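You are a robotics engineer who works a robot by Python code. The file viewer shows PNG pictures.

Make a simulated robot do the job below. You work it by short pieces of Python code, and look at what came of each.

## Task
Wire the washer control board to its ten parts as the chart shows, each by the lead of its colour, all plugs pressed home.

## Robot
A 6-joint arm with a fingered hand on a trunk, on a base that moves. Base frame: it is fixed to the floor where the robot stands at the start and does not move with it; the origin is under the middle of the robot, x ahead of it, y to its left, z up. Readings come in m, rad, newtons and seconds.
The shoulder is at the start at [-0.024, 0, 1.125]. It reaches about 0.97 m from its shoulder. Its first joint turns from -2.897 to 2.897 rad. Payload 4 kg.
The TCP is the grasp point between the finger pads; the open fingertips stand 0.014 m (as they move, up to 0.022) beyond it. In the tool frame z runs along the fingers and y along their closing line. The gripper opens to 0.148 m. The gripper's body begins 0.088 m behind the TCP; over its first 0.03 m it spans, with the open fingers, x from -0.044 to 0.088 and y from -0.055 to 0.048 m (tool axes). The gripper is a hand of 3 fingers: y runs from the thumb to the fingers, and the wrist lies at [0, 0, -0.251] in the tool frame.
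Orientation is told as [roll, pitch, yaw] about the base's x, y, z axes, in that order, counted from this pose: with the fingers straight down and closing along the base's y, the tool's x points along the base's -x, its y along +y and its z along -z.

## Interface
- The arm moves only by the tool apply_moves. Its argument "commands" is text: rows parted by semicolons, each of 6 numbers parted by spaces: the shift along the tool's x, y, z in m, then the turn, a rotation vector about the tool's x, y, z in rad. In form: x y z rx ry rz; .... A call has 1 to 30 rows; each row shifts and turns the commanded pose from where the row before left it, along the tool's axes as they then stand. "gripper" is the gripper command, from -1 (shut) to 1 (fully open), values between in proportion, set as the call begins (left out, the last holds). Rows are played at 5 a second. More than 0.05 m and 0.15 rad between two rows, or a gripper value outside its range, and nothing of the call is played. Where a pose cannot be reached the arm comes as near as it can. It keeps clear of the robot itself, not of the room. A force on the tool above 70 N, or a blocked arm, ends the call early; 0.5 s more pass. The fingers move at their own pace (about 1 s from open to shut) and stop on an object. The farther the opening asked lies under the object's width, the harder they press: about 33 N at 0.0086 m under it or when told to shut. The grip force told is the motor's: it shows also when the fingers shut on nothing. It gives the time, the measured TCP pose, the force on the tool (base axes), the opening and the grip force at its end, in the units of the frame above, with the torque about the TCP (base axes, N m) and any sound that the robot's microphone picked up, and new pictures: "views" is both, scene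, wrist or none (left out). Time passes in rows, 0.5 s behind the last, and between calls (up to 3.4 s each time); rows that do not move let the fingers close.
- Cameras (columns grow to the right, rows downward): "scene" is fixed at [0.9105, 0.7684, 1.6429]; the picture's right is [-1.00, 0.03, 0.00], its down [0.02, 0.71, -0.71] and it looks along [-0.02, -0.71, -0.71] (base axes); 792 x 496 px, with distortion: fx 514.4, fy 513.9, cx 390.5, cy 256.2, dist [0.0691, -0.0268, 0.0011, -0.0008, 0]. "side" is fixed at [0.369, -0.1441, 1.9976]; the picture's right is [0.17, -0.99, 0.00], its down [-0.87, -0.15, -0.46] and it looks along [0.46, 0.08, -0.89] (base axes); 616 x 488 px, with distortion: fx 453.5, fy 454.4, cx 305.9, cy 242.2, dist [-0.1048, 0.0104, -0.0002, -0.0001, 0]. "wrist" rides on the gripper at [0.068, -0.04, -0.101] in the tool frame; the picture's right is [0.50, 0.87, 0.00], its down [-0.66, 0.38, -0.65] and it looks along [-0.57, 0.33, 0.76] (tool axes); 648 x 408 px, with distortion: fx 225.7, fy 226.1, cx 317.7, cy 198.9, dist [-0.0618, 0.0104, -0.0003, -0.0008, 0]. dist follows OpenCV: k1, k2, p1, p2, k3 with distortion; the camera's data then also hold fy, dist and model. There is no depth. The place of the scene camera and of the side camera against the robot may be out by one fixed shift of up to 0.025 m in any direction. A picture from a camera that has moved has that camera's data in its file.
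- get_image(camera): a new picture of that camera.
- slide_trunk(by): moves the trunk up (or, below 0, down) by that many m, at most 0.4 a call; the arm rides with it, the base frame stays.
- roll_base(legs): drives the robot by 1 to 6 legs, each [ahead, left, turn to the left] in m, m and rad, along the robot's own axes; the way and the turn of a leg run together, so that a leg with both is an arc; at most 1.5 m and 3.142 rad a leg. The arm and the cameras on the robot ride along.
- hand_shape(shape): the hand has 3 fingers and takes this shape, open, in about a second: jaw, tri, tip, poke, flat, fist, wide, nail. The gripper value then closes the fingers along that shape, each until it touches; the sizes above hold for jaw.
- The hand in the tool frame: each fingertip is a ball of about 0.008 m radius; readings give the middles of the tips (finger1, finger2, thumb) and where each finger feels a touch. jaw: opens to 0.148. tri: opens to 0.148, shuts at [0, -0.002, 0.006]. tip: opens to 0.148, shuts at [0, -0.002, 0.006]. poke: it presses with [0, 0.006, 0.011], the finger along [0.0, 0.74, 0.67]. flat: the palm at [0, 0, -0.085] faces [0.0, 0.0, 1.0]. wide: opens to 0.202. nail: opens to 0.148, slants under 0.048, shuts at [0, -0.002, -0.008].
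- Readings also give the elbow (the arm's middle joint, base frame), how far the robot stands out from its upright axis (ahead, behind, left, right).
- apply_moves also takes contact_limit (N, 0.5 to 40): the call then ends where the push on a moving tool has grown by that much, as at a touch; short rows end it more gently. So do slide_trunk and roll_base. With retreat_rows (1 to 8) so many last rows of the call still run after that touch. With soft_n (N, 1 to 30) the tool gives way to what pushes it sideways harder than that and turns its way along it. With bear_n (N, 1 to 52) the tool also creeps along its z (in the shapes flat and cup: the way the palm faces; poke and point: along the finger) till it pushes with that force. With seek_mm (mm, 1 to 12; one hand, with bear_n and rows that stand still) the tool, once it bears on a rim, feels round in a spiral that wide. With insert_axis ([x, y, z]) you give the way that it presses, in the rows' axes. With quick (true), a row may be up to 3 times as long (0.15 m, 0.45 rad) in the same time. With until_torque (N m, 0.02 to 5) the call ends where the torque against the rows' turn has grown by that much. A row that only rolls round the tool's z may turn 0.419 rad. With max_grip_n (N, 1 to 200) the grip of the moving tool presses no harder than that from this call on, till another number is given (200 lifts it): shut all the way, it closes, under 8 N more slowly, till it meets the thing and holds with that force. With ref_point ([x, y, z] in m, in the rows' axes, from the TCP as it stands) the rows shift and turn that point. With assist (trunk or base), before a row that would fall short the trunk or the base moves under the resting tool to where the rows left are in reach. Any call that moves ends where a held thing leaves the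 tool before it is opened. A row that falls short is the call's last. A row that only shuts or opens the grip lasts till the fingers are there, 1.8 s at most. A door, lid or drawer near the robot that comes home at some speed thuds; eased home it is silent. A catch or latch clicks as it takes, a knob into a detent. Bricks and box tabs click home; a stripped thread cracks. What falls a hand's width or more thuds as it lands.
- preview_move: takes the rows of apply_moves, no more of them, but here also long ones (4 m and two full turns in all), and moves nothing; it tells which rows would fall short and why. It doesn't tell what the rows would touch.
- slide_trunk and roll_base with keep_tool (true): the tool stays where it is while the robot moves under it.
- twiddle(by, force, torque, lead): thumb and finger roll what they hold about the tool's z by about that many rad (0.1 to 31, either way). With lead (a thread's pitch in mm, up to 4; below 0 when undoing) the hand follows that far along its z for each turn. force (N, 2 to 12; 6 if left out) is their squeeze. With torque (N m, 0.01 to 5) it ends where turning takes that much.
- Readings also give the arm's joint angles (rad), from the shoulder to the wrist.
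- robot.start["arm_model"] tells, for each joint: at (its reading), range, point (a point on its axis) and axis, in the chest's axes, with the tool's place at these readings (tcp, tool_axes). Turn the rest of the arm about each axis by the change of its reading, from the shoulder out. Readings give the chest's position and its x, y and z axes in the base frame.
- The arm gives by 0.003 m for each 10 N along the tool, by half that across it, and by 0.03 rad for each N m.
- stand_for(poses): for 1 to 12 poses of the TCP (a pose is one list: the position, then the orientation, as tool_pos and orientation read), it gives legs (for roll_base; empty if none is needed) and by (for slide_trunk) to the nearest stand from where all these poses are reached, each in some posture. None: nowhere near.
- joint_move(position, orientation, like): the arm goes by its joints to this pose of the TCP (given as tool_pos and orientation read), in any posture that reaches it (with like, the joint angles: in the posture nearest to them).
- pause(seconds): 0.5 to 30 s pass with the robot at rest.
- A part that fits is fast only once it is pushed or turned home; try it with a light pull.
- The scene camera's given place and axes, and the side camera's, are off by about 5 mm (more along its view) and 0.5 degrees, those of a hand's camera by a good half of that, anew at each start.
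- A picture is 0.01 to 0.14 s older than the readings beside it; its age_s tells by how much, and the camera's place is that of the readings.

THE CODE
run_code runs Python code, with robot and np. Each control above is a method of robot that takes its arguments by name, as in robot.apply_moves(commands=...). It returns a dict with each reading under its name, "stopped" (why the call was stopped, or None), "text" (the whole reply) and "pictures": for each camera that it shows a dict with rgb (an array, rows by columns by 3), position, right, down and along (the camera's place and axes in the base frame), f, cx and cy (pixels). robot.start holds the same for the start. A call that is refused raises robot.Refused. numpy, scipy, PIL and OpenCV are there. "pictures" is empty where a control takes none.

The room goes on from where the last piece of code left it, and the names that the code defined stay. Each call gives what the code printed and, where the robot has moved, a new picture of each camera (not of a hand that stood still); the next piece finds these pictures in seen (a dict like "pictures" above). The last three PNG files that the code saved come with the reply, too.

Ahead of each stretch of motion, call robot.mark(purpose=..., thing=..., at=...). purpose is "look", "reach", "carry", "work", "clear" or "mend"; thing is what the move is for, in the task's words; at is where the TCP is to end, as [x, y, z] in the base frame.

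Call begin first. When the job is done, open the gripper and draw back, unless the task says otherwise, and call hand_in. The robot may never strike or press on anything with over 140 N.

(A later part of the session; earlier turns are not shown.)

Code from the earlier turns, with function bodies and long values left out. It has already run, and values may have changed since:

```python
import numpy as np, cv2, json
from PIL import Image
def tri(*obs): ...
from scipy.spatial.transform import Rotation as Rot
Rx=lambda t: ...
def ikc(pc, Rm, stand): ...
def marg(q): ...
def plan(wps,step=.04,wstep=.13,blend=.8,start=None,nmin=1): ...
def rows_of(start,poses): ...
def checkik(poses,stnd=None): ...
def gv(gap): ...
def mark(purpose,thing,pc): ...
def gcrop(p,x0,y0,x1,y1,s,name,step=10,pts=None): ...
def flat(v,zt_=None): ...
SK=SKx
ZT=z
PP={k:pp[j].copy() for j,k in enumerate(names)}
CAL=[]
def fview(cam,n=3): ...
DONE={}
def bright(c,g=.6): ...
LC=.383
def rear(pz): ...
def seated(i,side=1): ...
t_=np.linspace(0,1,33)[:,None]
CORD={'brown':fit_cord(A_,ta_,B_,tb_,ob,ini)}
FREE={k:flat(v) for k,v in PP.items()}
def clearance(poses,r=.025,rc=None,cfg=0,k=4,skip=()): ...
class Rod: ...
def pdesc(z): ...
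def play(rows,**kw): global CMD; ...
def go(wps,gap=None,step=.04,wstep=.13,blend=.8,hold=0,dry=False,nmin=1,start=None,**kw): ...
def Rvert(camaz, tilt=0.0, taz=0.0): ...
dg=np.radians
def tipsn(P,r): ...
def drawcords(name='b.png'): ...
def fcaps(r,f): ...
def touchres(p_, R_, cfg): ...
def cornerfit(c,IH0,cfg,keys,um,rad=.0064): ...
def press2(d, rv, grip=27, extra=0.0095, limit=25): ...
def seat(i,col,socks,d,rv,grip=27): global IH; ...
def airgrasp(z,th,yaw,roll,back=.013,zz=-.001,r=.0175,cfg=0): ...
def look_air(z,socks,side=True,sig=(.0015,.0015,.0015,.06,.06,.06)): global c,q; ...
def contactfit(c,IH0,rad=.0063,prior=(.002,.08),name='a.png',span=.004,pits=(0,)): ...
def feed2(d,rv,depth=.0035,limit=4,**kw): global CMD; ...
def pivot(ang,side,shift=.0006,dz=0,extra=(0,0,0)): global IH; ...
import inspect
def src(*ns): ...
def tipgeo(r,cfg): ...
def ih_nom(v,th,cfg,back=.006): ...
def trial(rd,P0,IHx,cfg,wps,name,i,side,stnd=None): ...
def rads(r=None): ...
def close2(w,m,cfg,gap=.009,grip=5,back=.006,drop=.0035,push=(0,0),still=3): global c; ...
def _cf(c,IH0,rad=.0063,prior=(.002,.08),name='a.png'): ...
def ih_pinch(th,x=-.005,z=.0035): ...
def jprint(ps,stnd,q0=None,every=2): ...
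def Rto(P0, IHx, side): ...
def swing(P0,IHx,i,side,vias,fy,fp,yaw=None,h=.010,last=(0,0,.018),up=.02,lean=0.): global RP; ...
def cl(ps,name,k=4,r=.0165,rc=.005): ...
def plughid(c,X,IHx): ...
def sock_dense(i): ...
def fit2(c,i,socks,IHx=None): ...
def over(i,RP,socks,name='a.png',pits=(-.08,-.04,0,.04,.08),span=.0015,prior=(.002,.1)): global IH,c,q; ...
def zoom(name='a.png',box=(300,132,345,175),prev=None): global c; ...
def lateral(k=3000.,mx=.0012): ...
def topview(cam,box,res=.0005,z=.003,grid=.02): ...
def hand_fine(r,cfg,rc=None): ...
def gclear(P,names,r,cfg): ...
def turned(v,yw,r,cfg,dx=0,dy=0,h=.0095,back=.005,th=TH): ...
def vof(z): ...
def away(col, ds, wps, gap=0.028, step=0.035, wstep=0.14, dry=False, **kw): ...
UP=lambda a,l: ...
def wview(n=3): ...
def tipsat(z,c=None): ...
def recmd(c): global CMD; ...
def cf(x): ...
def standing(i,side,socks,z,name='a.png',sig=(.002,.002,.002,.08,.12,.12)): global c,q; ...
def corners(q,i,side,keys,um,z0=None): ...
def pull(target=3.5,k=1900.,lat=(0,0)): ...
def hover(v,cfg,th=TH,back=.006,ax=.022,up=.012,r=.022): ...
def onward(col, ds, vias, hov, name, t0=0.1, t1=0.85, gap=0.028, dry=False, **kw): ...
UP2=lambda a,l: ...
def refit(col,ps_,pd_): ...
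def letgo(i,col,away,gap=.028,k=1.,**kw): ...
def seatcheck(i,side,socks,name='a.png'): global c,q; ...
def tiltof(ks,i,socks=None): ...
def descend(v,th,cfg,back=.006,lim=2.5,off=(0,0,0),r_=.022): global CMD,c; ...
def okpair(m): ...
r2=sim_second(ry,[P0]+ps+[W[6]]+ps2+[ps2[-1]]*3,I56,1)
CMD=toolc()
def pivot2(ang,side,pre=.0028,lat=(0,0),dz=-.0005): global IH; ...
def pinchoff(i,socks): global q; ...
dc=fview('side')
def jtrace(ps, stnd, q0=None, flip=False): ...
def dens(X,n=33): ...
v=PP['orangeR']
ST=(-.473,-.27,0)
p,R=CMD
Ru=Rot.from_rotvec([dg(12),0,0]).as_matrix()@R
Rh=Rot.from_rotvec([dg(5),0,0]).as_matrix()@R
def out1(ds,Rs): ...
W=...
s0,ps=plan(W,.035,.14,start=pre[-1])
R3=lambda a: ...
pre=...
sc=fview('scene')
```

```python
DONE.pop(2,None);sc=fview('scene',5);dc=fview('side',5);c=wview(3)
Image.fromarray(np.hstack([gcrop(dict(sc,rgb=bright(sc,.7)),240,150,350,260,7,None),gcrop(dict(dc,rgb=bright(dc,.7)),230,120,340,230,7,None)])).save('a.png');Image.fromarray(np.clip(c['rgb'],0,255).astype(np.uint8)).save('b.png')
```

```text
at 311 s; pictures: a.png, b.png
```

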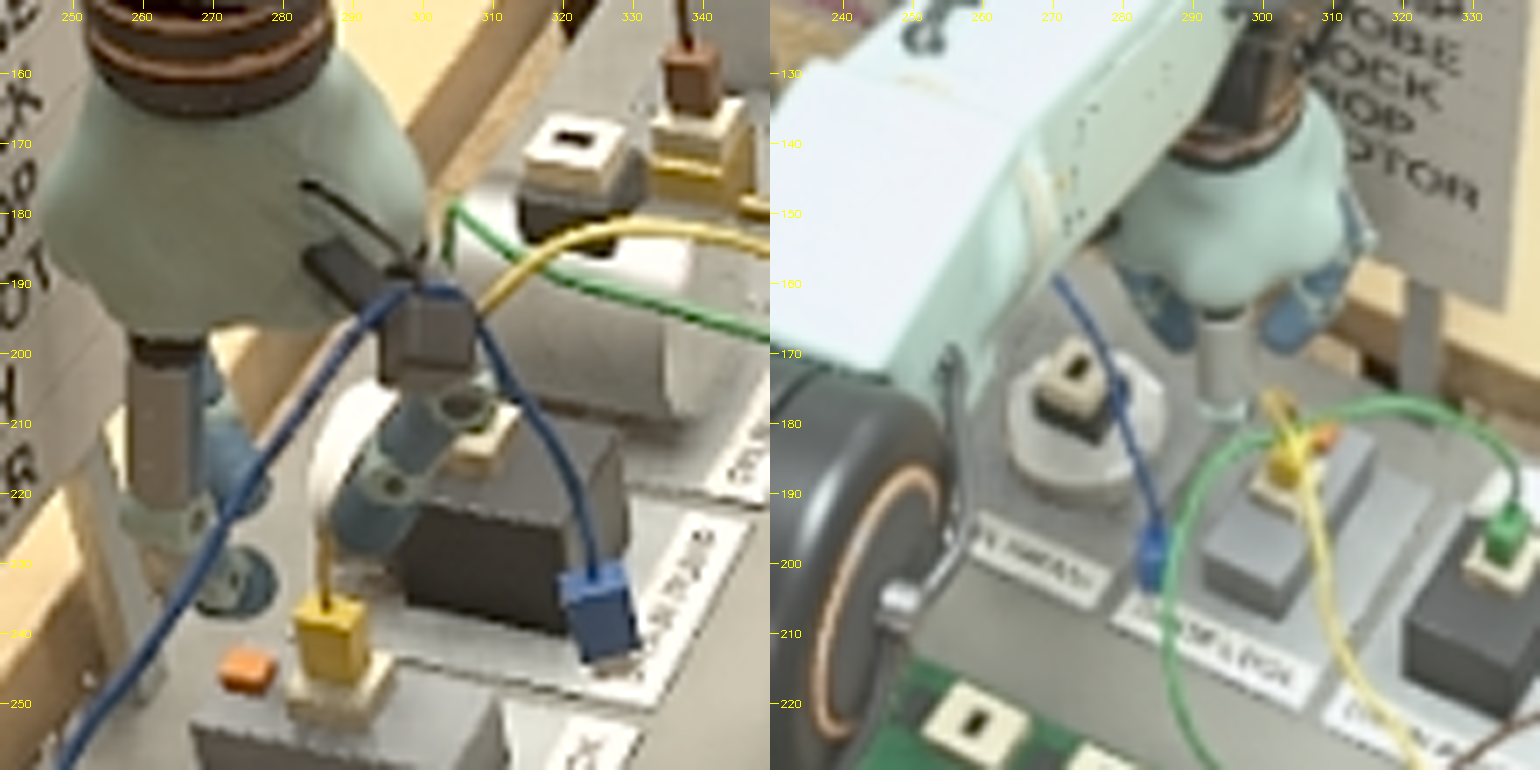

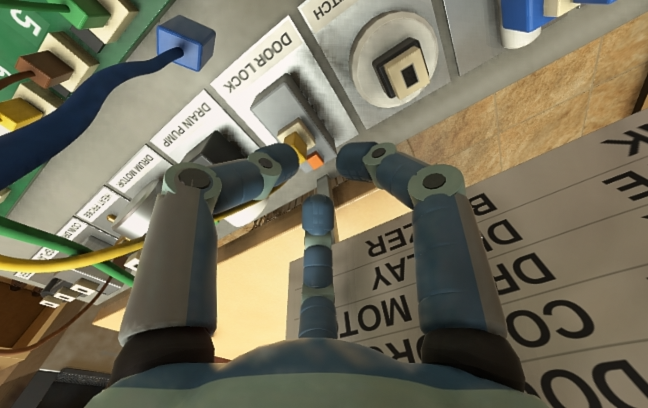

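```python
import copy
print(tri((sc,(325.5,238)),(dc,(284.5,199)))[0]-[0,0,ZT],CMD[0]+CMD[1]@[.075,-.044,-.108]-[0,0,ZT],LC)
print([k for k in dir(Rod) if not k.startswith('__')]);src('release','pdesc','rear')
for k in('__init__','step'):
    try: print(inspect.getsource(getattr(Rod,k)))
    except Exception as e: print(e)
```

```text
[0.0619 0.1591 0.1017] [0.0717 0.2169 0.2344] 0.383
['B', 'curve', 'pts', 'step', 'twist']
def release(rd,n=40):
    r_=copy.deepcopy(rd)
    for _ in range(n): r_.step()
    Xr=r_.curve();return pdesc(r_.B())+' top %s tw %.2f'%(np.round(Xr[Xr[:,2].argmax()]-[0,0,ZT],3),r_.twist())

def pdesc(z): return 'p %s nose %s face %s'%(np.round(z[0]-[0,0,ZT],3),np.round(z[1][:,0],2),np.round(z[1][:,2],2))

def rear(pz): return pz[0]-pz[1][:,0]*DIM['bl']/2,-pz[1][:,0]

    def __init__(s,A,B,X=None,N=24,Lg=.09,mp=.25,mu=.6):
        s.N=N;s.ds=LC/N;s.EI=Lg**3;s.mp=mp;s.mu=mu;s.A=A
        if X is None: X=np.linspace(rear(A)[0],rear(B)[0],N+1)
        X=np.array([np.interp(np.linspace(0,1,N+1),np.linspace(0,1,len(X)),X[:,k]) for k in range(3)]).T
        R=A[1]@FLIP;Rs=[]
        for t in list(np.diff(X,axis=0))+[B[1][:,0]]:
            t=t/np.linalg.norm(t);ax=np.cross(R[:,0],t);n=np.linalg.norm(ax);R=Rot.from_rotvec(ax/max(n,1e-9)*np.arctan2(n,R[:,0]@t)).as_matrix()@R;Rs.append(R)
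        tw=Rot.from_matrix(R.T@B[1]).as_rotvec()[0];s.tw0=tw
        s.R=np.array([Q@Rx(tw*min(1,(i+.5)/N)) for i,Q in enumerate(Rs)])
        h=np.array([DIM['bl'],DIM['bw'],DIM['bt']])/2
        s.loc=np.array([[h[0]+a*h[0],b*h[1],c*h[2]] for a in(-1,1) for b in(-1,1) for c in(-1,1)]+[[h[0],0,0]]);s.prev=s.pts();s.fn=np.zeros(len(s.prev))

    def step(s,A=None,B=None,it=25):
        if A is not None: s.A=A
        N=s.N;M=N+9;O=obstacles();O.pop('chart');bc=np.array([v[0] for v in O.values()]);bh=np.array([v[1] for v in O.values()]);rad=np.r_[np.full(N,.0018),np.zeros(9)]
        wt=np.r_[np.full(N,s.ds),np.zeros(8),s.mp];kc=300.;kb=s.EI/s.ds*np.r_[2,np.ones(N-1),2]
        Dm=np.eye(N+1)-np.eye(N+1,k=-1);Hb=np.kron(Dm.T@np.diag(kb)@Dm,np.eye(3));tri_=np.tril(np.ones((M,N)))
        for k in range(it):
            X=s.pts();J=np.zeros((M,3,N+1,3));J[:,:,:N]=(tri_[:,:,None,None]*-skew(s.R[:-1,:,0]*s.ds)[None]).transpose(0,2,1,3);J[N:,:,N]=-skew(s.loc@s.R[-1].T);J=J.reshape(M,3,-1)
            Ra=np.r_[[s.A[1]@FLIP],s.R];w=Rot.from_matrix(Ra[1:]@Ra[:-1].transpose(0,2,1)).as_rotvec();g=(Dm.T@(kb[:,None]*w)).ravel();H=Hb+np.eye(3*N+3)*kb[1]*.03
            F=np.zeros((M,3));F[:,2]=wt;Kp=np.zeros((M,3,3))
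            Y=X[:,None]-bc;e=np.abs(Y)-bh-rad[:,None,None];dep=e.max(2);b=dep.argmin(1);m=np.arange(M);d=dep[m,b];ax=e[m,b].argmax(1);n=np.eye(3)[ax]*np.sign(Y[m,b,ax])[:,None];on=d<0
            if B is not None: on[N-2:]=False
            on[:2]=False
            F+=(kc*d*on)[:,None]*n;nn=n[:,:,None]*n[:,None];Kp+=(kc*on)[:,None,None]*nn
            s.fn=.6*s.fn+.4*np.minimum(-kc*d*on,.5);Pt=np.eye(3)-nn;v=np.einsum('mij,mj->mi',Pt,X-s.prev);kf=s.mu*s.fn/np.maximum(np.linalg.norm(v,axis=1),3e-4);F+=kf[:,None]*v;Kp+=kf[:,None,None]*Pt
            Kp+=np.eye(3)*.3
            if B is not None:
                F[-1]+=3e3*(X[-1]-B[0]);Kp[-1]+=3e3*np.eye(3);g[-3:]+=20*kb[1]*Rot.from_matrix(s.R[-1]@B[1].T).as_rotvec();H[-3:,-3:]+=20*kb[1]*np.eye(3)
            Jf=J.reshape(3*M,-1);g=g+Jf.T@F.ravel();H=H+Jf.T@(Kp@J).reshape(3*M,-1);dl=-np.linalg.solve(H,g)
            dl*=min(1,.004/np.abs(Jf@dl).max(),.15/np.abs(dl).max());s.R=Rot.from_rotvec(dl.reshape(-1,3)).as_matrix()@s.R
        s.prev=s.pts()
at 311 s; pictures: none, as the robot has not moved
```

```python
def droop(i,az,rad,h,n=40):
    A=seated(i,1);e=np.array([np.cos(az),np.sin(az),0]);x=np.array([0,0,-1.]);B=(np.r_[SK[i][:2],ZT+h]+e*rad,np.c_[x,np.cross(e,x),e]);a,(b,tb)=rear(A)[0],rear(B)
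    ini=(1-t_)**3*a+3*(1-t_)**2*t_*(a+[0,0,.15])+3*(1-t_)*t_*t_*(b+.15*tb)+t_**3*b;r_=Rod(A,B,ini,Lg=.11,mp=.2)
    r_.R=np.array([Q@Rx(-r_.tw0*min(1,(k+.5)/r_.N)) for k,Q in enumerate(r_.R)])
    for _ in range(n): r_.step()
    X=r_.curve();print(pdesc(r_.B()),'\n  ',np.round(X[::3]-[0,0,ZT],3).tolist());return r_
for rad in(.15,.2,.25): rd=droop(11,dg(185),rad,.04)
```

```text
p [-0.072  0.336  0.011] nose [-0.02  0.02 -1.  ] face [-0.3   0.95  0.02] 
   [[0.153, 0.35, 0.089], [0.142, 0.349, 0.135], [0.11, 0.345, 0.17], [0.065, 0.341, 0.184], [0.018, 0.338, 0.178], [-0.022, 0.335, 0.153], [-0.051, 0.334, 0.115], [-0.067, 0.335, 0.07], [-0.072, 0.335, 0.023]]
p [-0.097  0.341  0.012] nose [-0.17 -0.   -0.99] face [-0.1   0.99  0.02] 
   [[0.153, 0.35, 0.089], [0.141, 0.349, 0.135], [0.107, 0.348, 0.167], [0.061, 0.346, 0.179], [0.014, 0.344, 0.171], [-0.028, 0.342, 0.147], [-0.06, 0.341, 0.112], [-0.082, 0.341, 0.07], [-0.095, 0.341, 0.024]]
p [-0.111  0.341  0.013] nose [-0.34 -0.02 -0.94] face [-0.06  1.   -0.  ] 
   [[0.153, 0.35, 0.089], [0.141, 0.35, 0.134], [0.106, 0.349, 0.166], [0.059, 0.348, 0.176], [0.013, 0.347, 0.166], [-0.028, 0.345, 0.142], [-0.062, 0.344, 0.108], [-0.088, 0.342, 0.068], [-0.107, 0.341, 0.024]]
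at 311 s; pictures: none, as the robot has not moved
```

```python
CAMC=np.array([.075,-.044,-.108])
def bycam(az,rad,h,tilt,baz=None):
    baz=az-90 if baz is None else baz;R=Rvert(dg(baz),dg(tilt),dg(baz));cp=np.r_[SK[11][:2],ZT+h]+rad*np.array([np.cos(dg(az)),np.sin(dg(az)),0]);return cp-R@CAMC,R
cp=CMD[0]+CMD[1]@CAMC;print(np.degrees(np.arctan2(*(cp-CMD[0])[[1,0]])),np.degrees(np.arctan2(*(cp-SK[11])[[1,0]]))%360)
CORD.pop('blue',None);W=[bycam(222,.155,.232,0,135),bycam(203,.158,.215,3),bycam(187,.162,.175,12),bycam(184,.165,.138,24)]
ps=go(W,dry=True,step=.014,wstep=.09)
for P in ps[::2]+[ps[-1]]: print(np.round(P[0]-[0,0,ZT],3),clearance([P],r=.021,cfg=1,k=3))
```

```text
149.5713316975752 238.46755461199635
15 rows margin 0.89 reach 0.647 jump 0.16
[0.143 0.173 0.128] [((12.4, 0, 30), 'cord yellow'), ((25.7, 0, 33), 'cord green'), ((29.2, 0, 47), 'chart')]
[0.116 0.181 0.126] [((4.2, 0, 16), 'cord yellow'), ((30.3, 0, 33), 'cord green'), ((42.9, 0, 12), 'plug13')]
[0.09  0.189 0.122] [((4.7, 0, 19), 'cord yellow'), ((34.2, 0, 40), 'cord green'), ((54.1, 0, 12), 'plug13')]
[0.064 0.197 0.116] [((18.9, 0, 20), 'cord yellow'), ((28.8, 0, 22), 'cord green'), ((73.4, 0, 12), 'part13')]
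[0.04  0.206 0.108] [((31.4, 0, 22), 'cord green'), ((49.2, 0, 20), 'cord yellow'), ((68.1, 0, 24), 'sock1')]
[0.018 0.217 0.095] [((49.1, 0, 22), 'cord green'), ((53.7, 0, 24), 'sock1'), ((60.5, 0, 0), 'sock0')]
[0.003 0.221 0.083] [((40.3, 0, 24), 'sock1'), ((45.4, 0, 0), 'sock0'), ((53.3, 0, 0), 'board')]
[-0.002  0.215  0.075] [((31.3, 0, 0), 'sock1'), ((40.7, 0, 0), 'sock0'), ((44.3, 0, 24), 'board')]
[-0.002  0.215  0.075] [((31.3, 0, 0), 'sock1'), ((40.7, 0, 0), 'sock0'), ((44.3, 0, 24), 'board')]
at 311 s; pictures: none, as the robot has not moved
```

```python
W=[bycam(224,.137,.236,0,138),bycam(203,.148,.222,2),bycam(187,.158,.185,9)]
ps=go(W,dry=True,step=.014,wstep=.09);print(clearance(ps,r=.021,cfg=1,k=3))
mark('mend','blue lead, off the camera',W[-1][0]);r=go(W,step=.014,wstep=.09,hold=3)
sc=fview('scene');gcrop(sc,200,170,420,390,3,'a.png',step=20);
```

```text
13 rows margin 0.88 reach 0.649 jump 0.13
[((13.4, 0, 30), 'cord yellow'), ((27.2, 0, 47), 'chart'), ((28.6, 0, 33), 'cord green')]
16 rows margin 0.88 reach 0.649 jump 0.13
t 314.7 tcp [0.0105 0.2263 0.9516] F [-0.3  0.4 -0. ] gap 0.0269 grip 0.0 |  | 
    off command mm [ 0.8 -2.6 -0.1]
at 315 s; pictures: scene, wrist, side, a.png
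```

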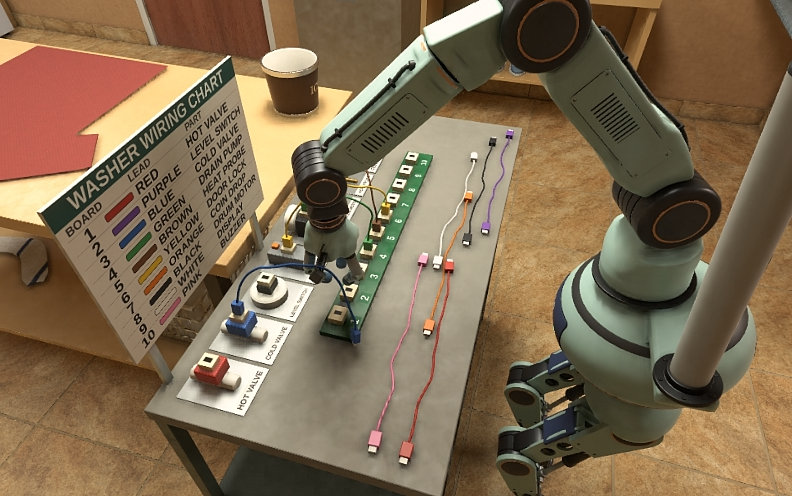

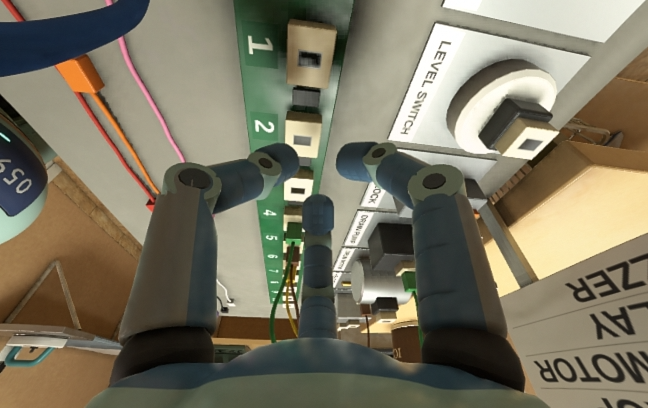

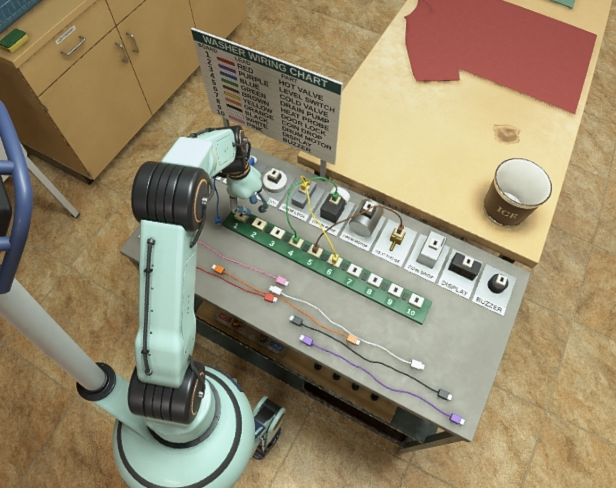

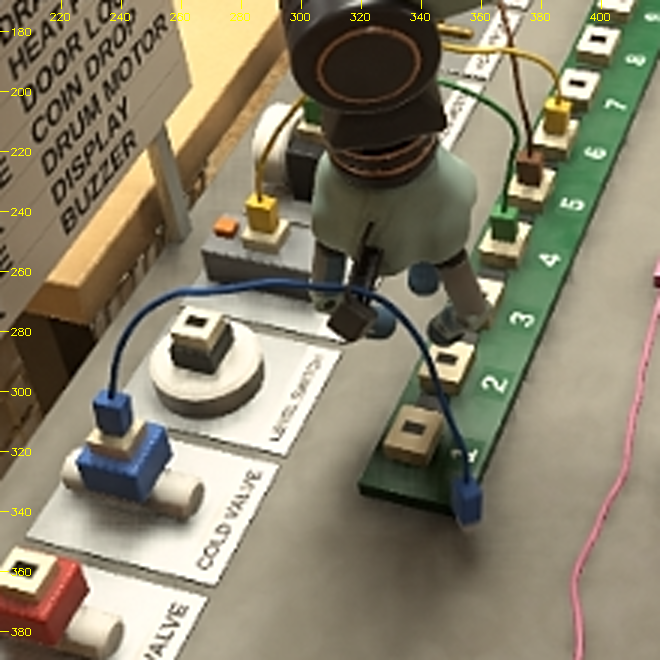

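```python
W=[bycam(184,.160,.15,19),bycam(184,.155,.122,28)]
print(clearance(go(W,dry=True,step=.01,wstep=.07),r=.021,cfg=1,k=3));r=go(W,step=.01,wstep=.07,hold=3)
sc=fview('scene');dc=fview('side');Image.fromarray(np.hstack([gcrop(sc,220,230,400,410,4,None,step=20),gcrop(dc,170,130,290,250,6,None,step=20)])).save('a.png')
```

```text
6 rows margin 0.90 reach 0.556 jump 0.09
[((23.5, 5, 24), 'sock1'), ((36.6, 5, 24), 'board'), ((38.5, 3, 0), 'sock0')]
9 rows margin 0.90 reach 0.556 jump 0.09
t 318.3 tcp [0.0064 0.2113 0.9273] F [ 0.1 -0.3 -0.1] gap 0.0269 grip 0.0 |  | 
    off command mm [-1.8 -0.7  0.1]
at 318 s; pictures: scene, wrist, side, a.png
```

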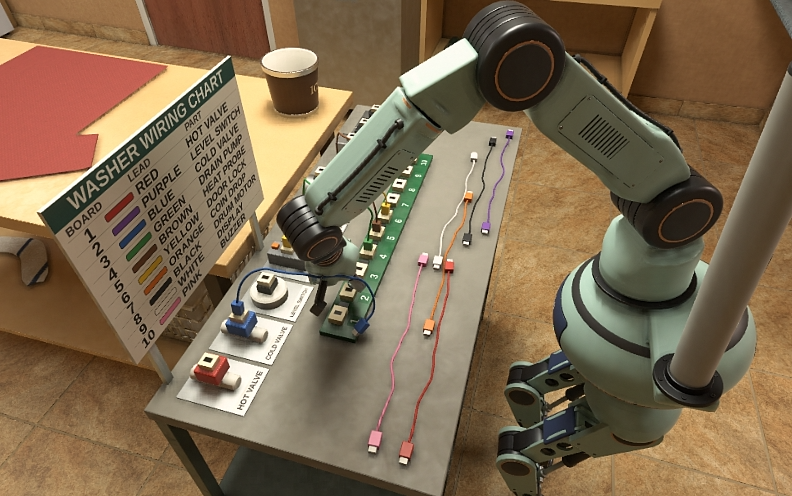

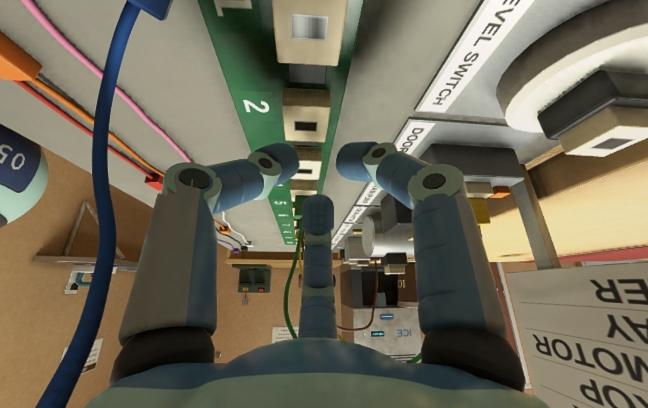

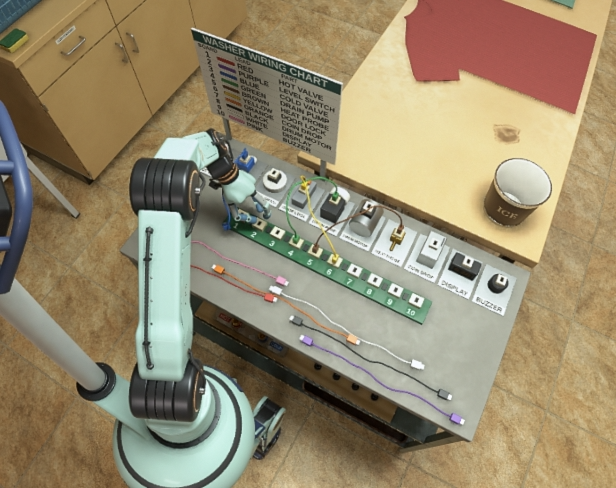

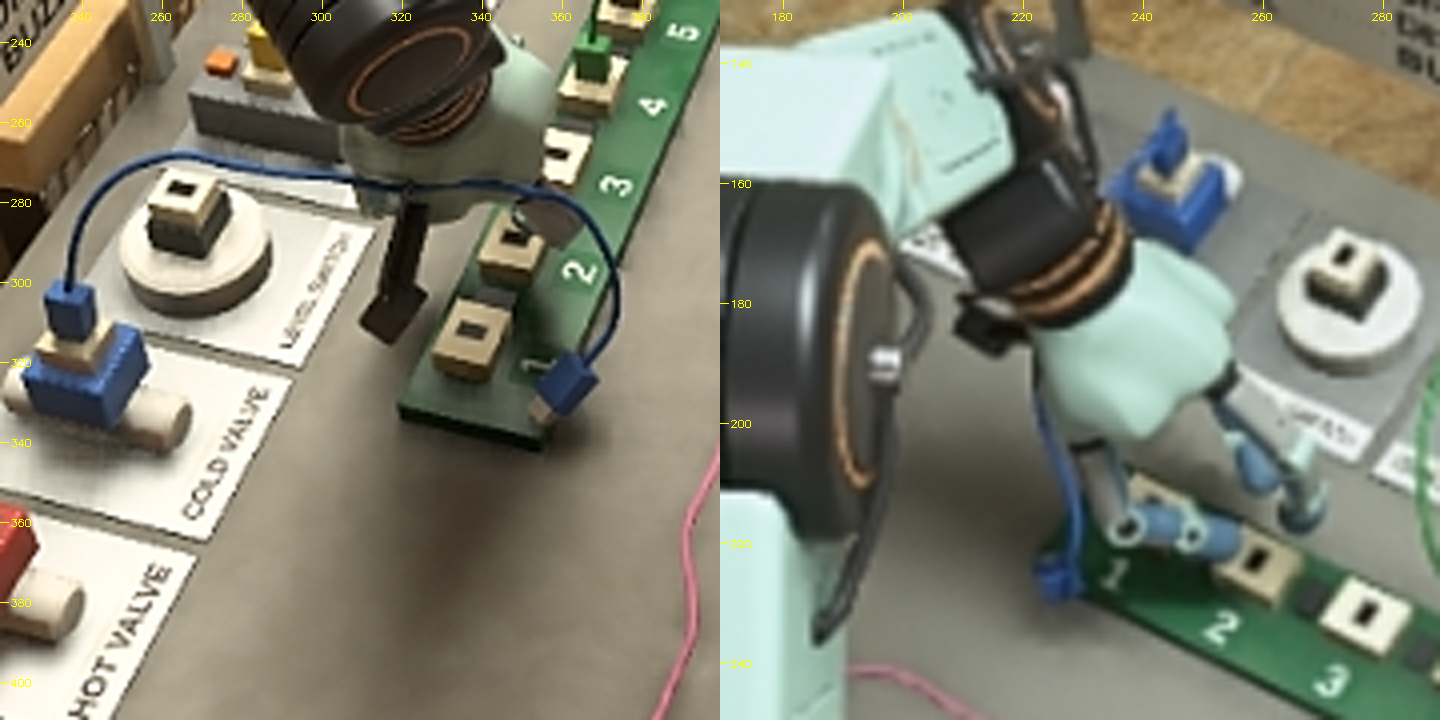

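```python
import io,contextlib
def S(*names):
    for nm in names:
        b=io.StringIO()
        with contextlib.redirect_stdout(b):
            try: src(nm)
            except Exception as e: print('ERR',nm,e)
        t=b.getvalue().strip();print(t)
S('mark','go','rel','play','plan','jpath','clearance','cl','gclear','checkik','jprint','jtrace','ikc','grasp_pose','turned','hover','airgrasp','ins_pose','ih_nom','ih_pinch')
```

```text
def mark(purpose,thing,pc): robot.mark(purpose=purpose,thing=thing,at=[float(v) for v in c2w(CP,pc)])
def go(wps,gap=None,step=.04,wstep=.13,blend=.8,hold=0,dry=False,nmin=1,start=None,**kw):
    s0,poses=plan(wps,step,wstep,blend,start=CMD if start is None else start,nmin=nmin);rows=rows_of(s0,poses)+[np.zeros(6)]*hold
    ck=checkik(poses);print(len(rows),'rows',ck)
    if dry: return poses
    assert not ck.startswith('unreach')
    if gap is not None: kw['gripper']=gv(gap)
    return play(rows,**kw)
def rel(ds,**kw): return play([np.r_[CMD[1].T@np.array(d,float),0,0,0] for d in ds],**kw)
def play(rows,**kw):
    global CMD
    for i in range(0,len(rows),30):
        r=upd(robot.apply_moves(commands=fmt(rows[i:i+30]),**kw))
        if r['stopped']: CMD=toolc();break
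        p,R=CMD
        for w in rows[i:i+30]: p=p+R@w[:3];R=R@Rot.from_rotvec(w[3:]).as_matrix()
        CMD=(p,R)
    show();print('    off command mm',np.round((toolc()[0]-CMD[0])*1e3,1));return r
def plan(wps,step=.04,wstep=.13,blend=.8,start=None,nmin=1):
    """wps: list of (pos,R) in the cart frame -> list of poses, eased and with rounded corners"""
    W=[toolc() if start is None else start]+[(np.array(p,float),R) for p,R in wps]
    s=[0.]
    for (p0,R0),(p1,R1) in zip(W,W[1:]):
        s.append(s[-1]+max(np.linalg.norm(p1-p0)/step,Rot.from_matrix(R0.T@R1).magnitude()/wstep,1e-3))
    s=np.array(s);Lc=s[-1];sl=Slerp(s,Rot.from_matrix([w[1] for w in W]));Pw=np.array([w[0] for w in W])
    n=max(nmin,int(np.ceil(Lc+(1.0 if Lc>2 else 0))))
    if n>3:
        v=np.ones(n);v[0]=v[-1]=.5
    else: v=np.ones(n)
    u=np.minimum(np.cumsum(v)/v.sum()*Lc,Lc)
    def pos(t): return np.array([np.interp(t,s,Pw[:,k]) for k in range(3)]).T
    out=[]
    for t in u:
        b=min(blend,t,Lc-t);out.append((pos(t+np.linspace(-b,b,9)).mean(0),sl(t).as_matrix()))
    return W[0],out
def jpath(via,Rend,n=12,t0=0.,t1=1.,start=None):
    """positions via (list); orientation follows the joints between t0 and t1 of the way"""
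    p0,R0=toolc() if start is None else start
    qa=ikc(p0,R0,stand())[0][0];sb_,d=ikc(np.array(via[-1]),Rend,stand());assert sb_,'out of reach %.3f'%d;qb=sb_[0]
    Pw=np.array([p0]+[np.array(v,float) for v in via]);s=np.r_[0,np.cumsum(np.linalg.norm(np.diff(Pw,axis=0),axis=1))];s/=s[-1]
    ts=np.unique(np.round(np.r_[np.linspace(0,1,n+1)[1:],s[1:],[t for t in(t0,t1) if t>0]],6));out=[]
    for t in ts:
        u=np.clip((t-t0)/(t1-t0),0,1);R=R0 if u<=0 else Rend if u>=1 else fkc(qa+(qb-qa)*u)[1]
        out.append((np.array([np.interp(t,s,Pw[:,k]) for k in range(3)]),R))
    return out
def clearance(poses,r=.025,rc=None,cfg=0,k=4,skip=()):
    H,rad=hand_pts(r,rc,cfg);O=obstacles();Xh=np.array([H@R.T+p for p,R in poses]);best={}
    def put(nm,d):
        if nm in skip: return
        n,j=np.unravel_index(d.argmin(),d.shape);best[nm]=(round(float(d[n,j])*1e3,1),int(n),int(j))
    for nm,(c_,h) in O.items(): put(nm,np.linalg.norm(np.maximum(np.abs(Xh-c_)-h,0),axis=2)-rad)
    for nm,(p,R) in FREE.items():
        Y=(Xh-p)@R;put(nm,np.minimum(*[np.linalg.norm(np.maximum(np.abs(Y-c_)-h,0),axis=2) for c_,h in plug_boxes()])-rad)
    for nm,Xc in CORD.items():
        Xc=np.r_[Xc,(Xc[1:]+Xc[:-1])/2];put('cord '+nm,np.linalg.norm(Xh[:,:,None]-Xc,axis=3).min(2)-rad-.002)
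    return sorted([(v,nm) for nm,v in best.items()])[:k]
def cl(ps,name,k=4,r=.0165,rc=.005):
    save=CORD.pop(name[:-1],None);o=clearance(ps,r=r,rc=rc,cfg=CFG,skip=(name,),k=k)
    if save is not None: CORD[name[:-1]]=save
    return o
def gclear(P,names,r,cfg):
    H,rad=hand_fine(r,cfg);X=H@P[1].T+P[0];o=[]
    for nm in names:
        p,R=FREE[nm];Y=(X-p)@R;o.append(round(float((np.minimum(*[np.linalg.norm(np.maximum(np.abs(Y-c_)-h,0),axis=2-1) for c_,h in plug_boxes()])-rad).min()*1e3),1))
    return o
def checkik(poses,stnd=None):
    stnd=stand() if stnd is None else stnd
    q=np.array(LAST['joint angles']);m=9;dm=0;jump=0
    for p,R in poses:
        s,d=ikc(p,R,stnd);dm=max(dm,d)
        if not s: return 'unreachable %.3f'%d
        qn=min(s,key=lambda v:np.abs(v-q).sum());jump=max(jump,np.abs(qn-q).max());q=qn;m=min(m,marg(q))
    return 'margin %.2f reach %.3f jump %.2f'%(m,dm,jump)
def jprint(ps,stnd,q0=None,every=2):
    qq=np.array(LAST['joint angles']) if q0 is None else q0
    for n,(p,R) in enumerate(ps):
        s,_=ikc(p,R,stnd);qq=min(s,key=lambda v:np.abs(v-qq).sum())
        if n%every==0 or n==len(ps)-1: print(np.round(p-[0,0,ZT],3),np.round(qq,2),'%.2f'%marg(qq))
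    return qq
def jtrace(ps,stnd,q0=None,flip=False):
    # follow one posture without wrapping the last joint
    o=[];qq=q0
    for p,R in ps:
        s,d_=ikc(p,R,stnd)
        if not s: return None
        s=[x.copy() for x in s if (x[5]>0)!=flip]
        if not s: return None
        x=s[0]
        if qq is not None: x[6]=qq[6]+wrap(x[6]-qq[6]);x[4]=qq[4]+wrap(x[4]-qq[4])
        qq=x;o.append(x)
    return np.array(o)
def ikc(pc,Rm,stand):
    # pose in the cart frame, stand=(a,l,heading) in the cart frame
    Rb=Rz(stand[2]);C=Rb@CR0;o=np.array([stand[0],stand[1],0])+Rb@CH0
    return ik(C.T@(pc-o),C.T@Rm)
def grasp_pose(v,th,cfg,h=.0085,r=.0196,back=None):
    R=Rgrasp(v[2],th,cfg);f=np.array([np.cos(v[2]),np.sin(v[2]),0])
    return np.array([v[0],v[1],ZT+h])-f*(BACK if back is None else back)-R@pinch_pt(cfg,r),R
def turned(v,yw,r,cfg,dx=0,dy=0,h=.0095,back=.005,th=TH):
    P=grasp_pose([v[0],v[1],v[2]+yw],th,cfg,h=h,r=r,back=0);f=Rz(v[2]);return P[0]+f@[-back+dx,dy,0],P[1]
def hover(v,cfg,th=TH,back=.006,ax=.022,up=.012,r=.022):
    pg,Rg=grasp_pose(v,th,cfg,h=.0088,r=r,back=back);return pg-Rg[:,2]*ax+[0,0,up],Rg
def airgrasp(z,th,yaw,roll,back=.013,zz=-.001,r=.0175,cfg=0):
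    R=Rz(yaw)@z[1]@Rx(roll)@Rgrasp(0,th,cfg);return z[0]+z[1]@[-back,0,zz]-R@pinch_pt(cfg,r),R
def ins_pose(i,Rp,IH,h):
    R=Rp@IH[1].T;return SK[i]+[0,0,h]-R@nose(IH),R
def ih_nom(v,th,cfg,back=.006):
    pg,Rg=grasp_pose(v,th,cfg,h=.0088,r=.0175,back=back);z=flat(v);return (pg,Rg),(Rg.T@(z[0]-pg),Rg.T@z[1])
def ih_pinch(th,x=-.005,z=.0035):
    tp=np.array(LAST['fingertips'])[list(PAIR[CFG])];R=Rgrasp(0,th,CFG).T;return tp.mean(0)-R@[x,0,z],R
at 318 s; pictures: none, as the robot has not moved
```

```python
S('swing','trial','reach','sight','descend','okpair','close2','over','feed','zoom','pivot2','pinchoff','lateral','pull','letgo','seated','Rplug_in')
```

```text
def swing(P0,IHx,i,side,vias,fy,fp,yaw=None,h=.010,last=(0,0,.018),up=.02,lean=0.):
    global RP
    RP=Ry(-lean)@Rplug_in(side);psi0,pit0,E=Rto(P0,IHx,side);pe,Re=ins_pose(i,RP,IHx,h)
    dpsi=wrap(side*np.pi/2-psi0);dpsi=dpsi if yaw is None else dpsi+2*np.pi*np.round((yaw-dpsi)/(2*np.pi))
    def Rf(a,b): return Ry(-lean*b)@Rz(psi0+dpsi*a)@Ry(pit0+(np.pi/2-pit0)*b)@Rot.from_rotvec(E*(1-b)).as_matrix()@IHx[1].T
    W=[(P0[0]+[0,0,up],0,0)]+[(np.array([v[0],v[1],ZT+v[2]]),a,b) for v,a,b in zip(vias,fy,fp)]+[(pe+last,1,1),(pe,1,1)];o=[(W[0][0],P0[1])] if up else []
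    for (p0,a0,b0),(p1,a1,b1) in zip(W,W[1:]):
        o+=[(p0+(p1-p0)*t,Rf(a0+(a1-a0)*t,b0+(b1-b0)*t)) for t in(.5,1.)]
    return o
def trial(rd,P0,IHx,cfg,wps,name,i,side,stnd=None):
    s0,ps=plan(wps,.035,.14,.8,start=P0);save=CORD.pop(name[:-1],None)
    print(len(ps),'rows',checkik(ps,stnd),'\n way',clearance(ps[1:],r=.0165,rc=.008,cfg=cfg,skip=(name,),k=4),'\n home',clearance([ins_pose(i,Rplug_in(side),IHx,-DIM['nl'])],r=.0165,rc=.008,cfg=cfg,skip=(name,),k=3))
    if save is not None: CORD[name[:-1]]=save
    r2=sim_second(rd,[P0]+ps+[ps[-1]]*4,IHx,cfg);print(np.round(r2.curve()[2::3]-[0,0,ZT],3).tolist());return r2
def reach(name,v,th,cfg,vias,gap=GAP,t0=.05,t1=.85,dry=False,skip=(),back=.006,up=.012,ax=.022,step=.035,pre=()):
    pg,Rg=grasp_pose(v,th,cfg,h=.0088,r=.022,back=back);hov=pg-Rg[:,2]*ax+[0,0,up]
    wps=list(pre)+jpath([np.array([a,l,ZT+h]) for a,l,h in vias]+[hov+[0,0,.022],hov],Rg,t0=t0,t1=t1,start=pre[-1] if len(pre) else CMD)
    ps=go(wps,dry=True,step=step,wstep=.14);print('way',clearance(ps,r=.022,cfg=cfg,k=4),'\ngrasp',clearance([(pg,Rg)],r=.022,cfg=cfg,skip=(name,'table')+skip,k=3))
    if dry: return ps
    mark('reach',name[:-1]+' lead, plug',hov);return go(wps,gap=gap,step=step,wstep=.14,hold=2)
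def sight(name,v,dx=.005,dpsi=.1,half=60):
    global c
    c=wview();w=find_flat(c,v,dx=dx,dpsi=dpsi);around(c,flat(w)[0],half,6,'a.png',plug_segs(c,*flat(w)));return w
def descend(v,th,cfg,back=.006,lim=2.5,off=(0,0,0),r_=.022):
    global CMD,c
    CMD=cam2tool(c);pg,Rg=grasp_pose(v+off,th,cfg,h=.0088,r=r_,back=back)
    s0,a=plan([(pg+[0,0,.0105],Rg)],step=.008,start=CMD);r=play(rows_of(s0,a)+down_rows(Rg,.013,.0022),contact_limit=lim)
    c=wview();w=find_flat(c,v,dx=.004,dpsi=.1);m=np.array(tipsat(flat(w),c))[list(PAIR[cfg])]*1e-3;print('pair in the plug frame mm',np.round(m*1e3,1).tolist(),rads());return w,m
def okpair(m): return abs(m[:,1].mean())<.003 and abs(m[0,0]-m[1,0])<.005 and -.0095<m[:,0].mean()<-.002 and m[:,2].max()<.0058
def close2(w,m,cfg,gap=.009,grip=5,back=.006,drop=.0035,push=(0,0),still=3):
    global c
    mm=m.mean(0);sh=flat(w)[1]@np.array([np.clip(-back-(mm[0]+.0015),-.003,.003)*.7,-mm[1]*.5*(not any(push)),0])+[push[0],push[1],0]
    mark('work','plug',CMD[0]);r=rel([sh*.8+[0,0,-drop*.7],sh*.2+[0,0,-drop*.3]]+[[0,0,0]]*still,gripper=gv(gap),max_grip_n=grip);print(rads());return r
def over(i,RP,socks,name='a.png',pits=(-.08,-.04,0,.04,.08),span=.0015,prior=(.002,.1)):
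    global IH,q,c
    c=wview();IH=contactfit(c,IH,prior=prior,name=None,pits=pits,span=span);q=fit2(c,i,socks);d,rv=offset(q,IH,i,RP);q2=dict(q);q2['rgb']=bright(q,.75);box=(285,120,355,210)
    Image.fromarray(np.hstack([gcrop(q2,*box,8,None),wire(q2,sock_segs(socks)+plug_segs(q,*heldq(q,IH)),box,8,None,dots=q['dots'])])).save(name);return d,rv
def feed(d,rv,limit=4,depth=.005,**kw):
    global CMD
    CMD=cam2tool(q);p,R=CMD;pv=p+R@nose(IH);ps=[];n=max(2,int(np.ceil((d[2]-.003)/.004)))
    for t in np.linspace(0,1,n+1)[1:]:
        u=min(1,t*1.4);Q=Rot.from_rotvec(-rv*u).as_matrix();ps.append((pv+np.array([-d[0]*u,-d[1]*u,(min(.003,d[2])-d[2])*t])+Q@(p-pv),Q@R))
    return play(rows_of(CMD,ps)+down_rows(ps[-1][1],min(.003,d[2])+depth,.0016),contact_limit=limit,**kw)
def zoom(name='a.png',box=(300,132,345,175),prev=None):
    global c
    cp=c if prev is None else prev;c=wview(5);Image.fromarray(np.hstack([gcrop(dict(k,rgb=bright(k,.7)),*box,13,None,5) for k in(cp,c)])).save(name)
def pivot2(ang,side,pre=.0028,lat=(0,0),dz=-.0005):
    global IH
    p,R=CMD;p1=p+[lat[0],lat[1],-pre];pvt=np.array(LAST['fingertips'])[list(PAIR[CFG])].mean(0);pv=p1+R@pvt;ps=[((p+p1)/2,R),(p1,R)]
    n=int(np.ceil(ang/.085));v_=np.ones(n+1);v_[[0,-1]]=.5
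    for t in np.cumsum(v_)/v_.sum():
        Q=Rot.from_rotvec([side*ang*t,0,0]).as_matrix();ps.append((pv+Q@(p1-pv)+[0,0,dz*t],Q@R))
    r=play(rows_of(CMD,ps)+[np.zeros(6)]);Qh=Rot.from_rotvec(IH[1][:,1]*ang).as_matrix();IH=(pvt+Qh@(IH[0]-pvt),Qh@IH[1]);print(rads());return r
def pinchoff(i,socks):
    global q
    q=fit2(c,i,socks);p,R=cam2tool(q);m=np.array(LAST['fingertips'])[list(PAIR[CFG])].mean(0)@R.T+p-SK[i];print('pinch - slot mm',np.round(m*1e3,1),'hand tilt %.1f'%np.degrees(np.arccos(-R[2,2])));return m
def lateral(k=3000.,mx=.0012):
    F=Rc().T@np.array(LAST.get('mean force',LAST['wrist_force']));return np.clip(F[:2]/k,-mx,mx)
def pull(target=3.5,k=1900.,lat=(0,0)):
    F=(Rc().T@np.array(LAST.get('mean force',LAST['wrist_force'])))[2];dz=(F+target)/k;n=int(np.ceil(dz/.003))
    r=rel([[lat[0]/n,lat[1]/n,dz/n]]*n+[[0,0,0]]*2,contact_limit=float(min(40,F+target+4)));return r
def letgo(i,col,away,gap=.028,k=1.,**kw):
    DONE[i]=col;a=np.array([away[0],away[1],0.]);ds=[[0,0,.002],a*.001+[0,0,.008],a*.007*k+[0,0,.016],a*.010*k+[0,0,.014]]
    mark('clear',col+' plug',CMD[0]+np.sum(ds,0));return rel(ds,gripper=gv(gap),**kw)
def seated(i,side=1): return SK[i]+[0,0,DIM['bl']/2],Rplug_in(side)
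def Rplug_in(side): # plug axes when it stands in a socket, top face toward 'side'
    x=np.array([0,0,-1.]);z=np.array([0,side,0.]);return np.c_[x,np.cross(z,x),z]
at 318 s; pictures: none, as the robot has not moved
```

```python
S('wview','fview','locate','find_flat','fit_flat','fit_pose','fit_cam','fit2','contactfit','tri','topview','drawcords','refit','multi','around','gcrop')
```

```text
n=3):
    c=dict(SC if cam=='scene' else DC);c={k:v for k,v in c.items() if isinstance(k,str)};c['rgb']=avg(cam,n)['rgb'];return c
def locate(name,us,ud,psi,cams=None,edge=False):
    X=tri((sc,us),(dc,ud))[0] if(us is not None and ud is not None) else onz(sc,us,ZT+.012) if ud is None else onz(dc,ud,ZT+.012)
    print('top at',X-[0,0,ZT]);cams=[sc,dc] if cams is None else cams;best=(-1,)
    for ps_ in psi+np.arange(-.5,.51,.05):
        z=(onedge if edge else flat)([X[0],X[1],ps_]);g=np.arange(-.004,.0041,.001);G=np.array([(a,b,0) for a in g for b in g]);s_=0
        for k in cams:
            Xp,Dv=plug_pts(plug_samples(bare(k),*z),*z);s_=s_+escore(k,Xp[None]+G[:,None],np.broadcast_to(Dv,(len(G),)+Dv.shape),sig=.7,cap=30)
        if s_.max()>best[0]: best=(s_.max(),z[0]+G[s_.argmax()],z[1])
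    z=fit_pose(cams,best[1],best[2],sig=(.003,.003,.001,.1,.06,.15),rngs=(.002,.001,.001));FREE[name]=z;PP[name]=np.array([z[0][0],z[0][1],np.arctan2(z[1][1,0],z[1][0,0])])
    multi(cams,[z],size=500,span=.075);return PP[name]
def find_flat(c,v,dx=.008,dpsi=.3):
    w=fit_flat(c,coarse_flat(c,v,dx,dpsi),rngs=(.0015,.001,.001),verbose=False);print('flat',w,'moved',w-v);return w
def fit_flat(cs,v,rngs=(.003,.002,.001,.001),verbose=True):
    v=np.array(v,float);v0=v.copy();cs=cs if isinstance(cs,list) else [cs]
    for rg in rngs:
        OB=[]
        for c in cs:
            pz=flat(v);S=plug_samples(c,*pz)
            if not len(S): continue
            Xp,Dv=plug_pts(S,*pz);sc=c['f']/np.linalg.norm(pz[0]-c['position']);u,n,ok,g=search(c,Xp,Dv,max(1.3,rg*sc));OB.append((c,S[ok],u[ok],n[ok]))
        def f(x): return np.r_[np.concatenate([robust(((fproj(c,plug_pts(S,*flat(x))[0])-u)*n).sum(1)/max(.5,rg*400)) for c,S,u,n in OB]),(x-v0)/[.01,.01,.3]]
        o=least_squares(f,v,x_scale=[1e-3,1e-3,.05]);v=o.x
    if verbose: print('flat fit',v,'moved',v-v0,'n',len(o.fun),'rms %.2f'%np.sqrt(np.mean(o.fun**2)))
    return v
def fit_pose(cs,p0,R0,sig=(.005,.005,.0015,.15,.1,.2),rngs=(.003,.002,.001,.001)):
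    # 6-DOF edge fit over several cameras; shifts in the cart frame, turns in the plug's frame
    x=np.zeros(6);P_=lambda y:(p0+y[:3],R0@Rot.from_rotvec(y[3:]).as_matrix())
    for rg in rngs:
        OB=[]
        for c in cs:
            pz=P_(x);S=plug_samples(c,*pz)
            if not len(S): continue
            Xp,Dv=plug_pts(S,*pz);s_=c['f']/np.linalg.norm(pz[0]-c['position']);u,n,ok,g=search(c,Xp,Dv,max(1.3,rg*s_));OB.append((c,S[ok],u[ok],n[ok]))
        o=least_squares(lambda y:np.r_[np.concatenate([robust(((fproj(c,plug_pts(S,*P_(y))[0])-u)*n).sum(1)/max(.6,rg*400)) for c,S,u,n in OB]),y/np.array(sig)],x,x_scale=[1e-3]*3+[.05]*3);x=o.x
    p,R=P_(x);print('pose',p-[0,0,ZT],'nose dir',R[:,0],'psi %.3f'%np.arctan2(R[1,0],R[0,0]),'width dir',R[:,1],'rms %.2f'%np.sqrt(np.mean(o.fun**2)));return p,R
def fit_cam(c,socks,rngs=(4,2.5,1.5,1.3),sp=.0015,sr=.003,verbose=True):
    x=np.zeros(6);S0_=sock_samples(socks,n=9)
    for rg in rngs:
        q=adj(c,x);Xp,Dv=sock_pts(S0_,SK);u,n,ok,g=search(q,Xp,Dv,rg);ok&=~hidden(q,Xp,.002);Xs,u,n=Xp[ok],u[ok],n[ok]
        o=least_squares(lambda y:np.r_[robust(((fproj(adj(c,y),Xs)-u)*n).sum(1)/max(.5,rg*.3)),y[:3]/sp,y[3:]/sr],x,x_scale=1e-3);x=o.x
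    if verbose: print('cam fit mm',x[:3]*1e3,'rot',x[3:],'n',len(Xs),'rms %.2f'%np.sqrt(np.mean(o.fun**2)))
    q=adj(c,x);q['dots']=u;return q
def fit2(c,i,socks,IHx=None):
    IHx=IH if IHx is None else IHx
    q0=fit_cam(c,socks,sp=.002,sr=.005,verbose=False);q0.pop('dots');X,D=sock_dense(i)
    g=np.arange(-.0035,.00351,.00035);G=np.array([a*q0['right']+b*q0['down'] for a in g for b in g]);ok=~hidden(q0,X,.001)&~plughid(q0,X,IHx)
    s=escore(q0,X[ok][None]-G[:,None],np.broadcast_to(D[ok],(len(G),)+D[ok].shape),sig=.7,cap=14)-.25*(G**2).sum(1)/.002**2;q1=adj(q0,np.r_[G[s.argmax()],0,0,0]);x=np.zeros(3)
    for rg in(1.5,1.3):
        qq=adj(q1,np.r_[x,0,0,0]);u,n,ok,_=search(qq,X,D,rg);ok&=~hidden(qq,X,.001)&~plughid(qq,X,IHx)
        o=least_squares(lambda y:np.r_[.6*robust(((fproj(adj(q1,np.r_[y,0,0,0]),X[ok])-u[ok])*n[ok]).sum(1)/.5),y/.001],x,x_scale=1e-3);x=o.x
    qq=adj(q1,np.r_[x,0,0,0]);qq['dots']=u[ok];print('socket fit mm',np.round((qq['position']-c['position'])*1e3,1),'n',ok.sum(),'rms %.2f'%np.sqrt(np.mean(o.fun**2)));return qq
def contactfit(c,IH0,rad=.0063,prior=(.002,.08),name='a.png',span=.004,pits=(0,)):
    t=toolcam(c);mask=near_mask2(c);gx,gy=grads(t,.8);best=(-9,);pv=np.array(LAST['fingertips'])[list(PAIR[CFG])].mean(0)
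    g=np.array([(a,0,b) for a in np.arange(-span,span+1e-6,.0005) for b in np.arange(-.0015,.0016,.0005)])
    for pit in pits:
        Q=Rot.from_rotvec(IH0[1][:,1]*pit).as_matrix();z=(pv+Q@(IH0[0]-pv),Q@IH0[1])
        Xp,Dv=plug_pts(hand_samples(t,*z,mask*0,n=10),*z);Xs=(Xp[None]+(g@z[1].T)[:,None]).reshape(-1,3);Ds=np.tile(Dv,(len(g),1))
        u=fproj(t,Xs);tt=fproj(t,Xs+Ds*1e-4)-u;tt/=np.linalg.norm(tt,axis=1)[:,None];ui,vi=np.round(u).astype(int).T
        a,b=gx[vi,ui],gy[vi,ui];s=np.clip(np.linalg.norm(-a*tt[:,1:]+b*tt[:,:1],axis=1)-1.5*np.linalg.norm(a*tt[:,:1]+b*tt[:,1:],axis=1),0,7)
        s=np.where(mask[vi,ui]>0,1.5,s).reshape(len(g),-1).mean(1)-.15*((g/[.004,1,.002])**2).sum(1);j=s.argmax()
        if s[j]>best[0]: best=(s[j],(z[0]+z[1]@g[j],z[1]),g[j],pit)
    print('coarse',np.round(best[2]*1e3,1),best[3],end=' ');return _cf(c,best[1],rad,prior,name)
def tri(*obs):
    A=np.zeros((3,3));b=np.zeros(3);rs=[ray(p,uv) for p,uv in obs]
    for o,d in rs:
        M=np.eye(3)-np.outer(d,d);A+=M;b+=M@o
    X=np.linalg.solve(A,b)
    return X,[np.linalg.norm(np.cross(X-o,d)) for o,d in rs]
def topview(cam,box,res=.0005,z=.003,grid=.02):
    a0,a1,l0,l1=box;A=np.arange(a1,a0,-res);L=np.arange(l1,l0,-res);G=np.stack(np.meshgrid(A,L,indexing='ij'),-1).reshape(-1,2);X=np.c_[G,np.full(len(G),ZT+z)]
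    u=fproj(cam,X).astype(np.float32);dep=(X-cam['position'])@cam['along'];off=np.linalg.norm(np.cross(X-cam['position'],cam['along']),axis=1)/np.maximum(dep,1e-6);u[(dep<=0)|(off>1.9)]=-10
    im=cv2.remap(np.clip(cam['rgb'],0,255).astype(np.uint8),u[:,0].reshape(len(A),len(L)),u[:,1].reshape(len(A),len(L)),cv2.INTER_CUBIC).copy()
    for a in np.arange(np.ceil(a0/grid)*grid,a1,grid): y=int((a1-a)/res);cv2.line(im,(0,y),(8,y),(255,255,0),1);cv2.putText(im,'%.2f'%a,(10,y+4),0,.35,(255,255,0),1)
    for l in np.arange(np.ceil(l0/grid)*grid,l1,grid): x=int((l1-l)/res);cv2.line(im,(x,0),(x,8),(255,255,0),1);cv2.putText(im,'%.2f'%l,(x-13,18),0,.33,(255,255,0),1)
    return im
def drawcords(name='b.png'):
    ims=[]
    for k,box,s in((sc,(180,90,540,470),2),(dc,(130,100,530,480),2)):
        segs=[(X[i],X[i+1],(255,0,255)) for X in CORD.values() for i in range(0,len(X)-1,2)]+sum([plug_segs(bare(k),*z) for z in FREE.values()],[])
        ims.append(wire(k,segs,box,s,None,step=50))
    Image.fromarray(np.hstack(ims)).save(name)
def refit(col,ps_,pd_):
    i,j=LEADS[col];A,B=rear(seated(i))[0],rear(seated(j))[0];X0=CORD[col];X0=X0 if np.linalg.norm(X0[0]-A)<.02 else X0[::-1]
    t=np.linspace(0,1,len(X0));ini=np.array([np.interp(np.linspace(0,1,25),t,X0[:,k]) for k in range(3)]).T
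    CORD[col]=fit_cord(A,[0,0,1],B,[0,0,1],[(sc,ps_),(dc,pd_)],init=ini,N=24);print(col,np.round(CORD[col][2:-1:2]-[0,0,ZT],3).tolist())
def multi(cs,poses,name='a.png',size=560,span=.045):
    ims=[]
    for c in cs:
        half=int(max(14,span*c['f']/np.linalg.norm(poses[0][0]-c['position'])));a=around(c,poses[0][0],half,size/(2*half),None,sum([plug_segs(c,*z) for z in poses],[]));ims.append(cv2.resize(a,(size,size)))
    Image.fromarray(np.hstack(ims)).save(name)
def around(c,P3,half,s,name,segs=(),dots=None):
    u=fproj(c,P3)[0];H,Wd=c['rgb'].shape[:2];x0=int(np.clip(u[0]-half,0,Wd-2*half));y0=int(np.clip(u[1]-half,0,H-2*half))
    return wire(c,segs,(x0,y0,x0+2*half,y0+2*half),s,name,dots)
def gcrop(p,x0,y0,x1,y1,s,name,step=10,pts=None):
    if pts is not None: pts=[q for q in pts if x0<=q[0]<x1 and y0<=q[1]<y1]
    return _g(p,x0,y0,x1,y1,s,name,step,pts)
at 318 s; pictures: none, as the robot has not moved
```

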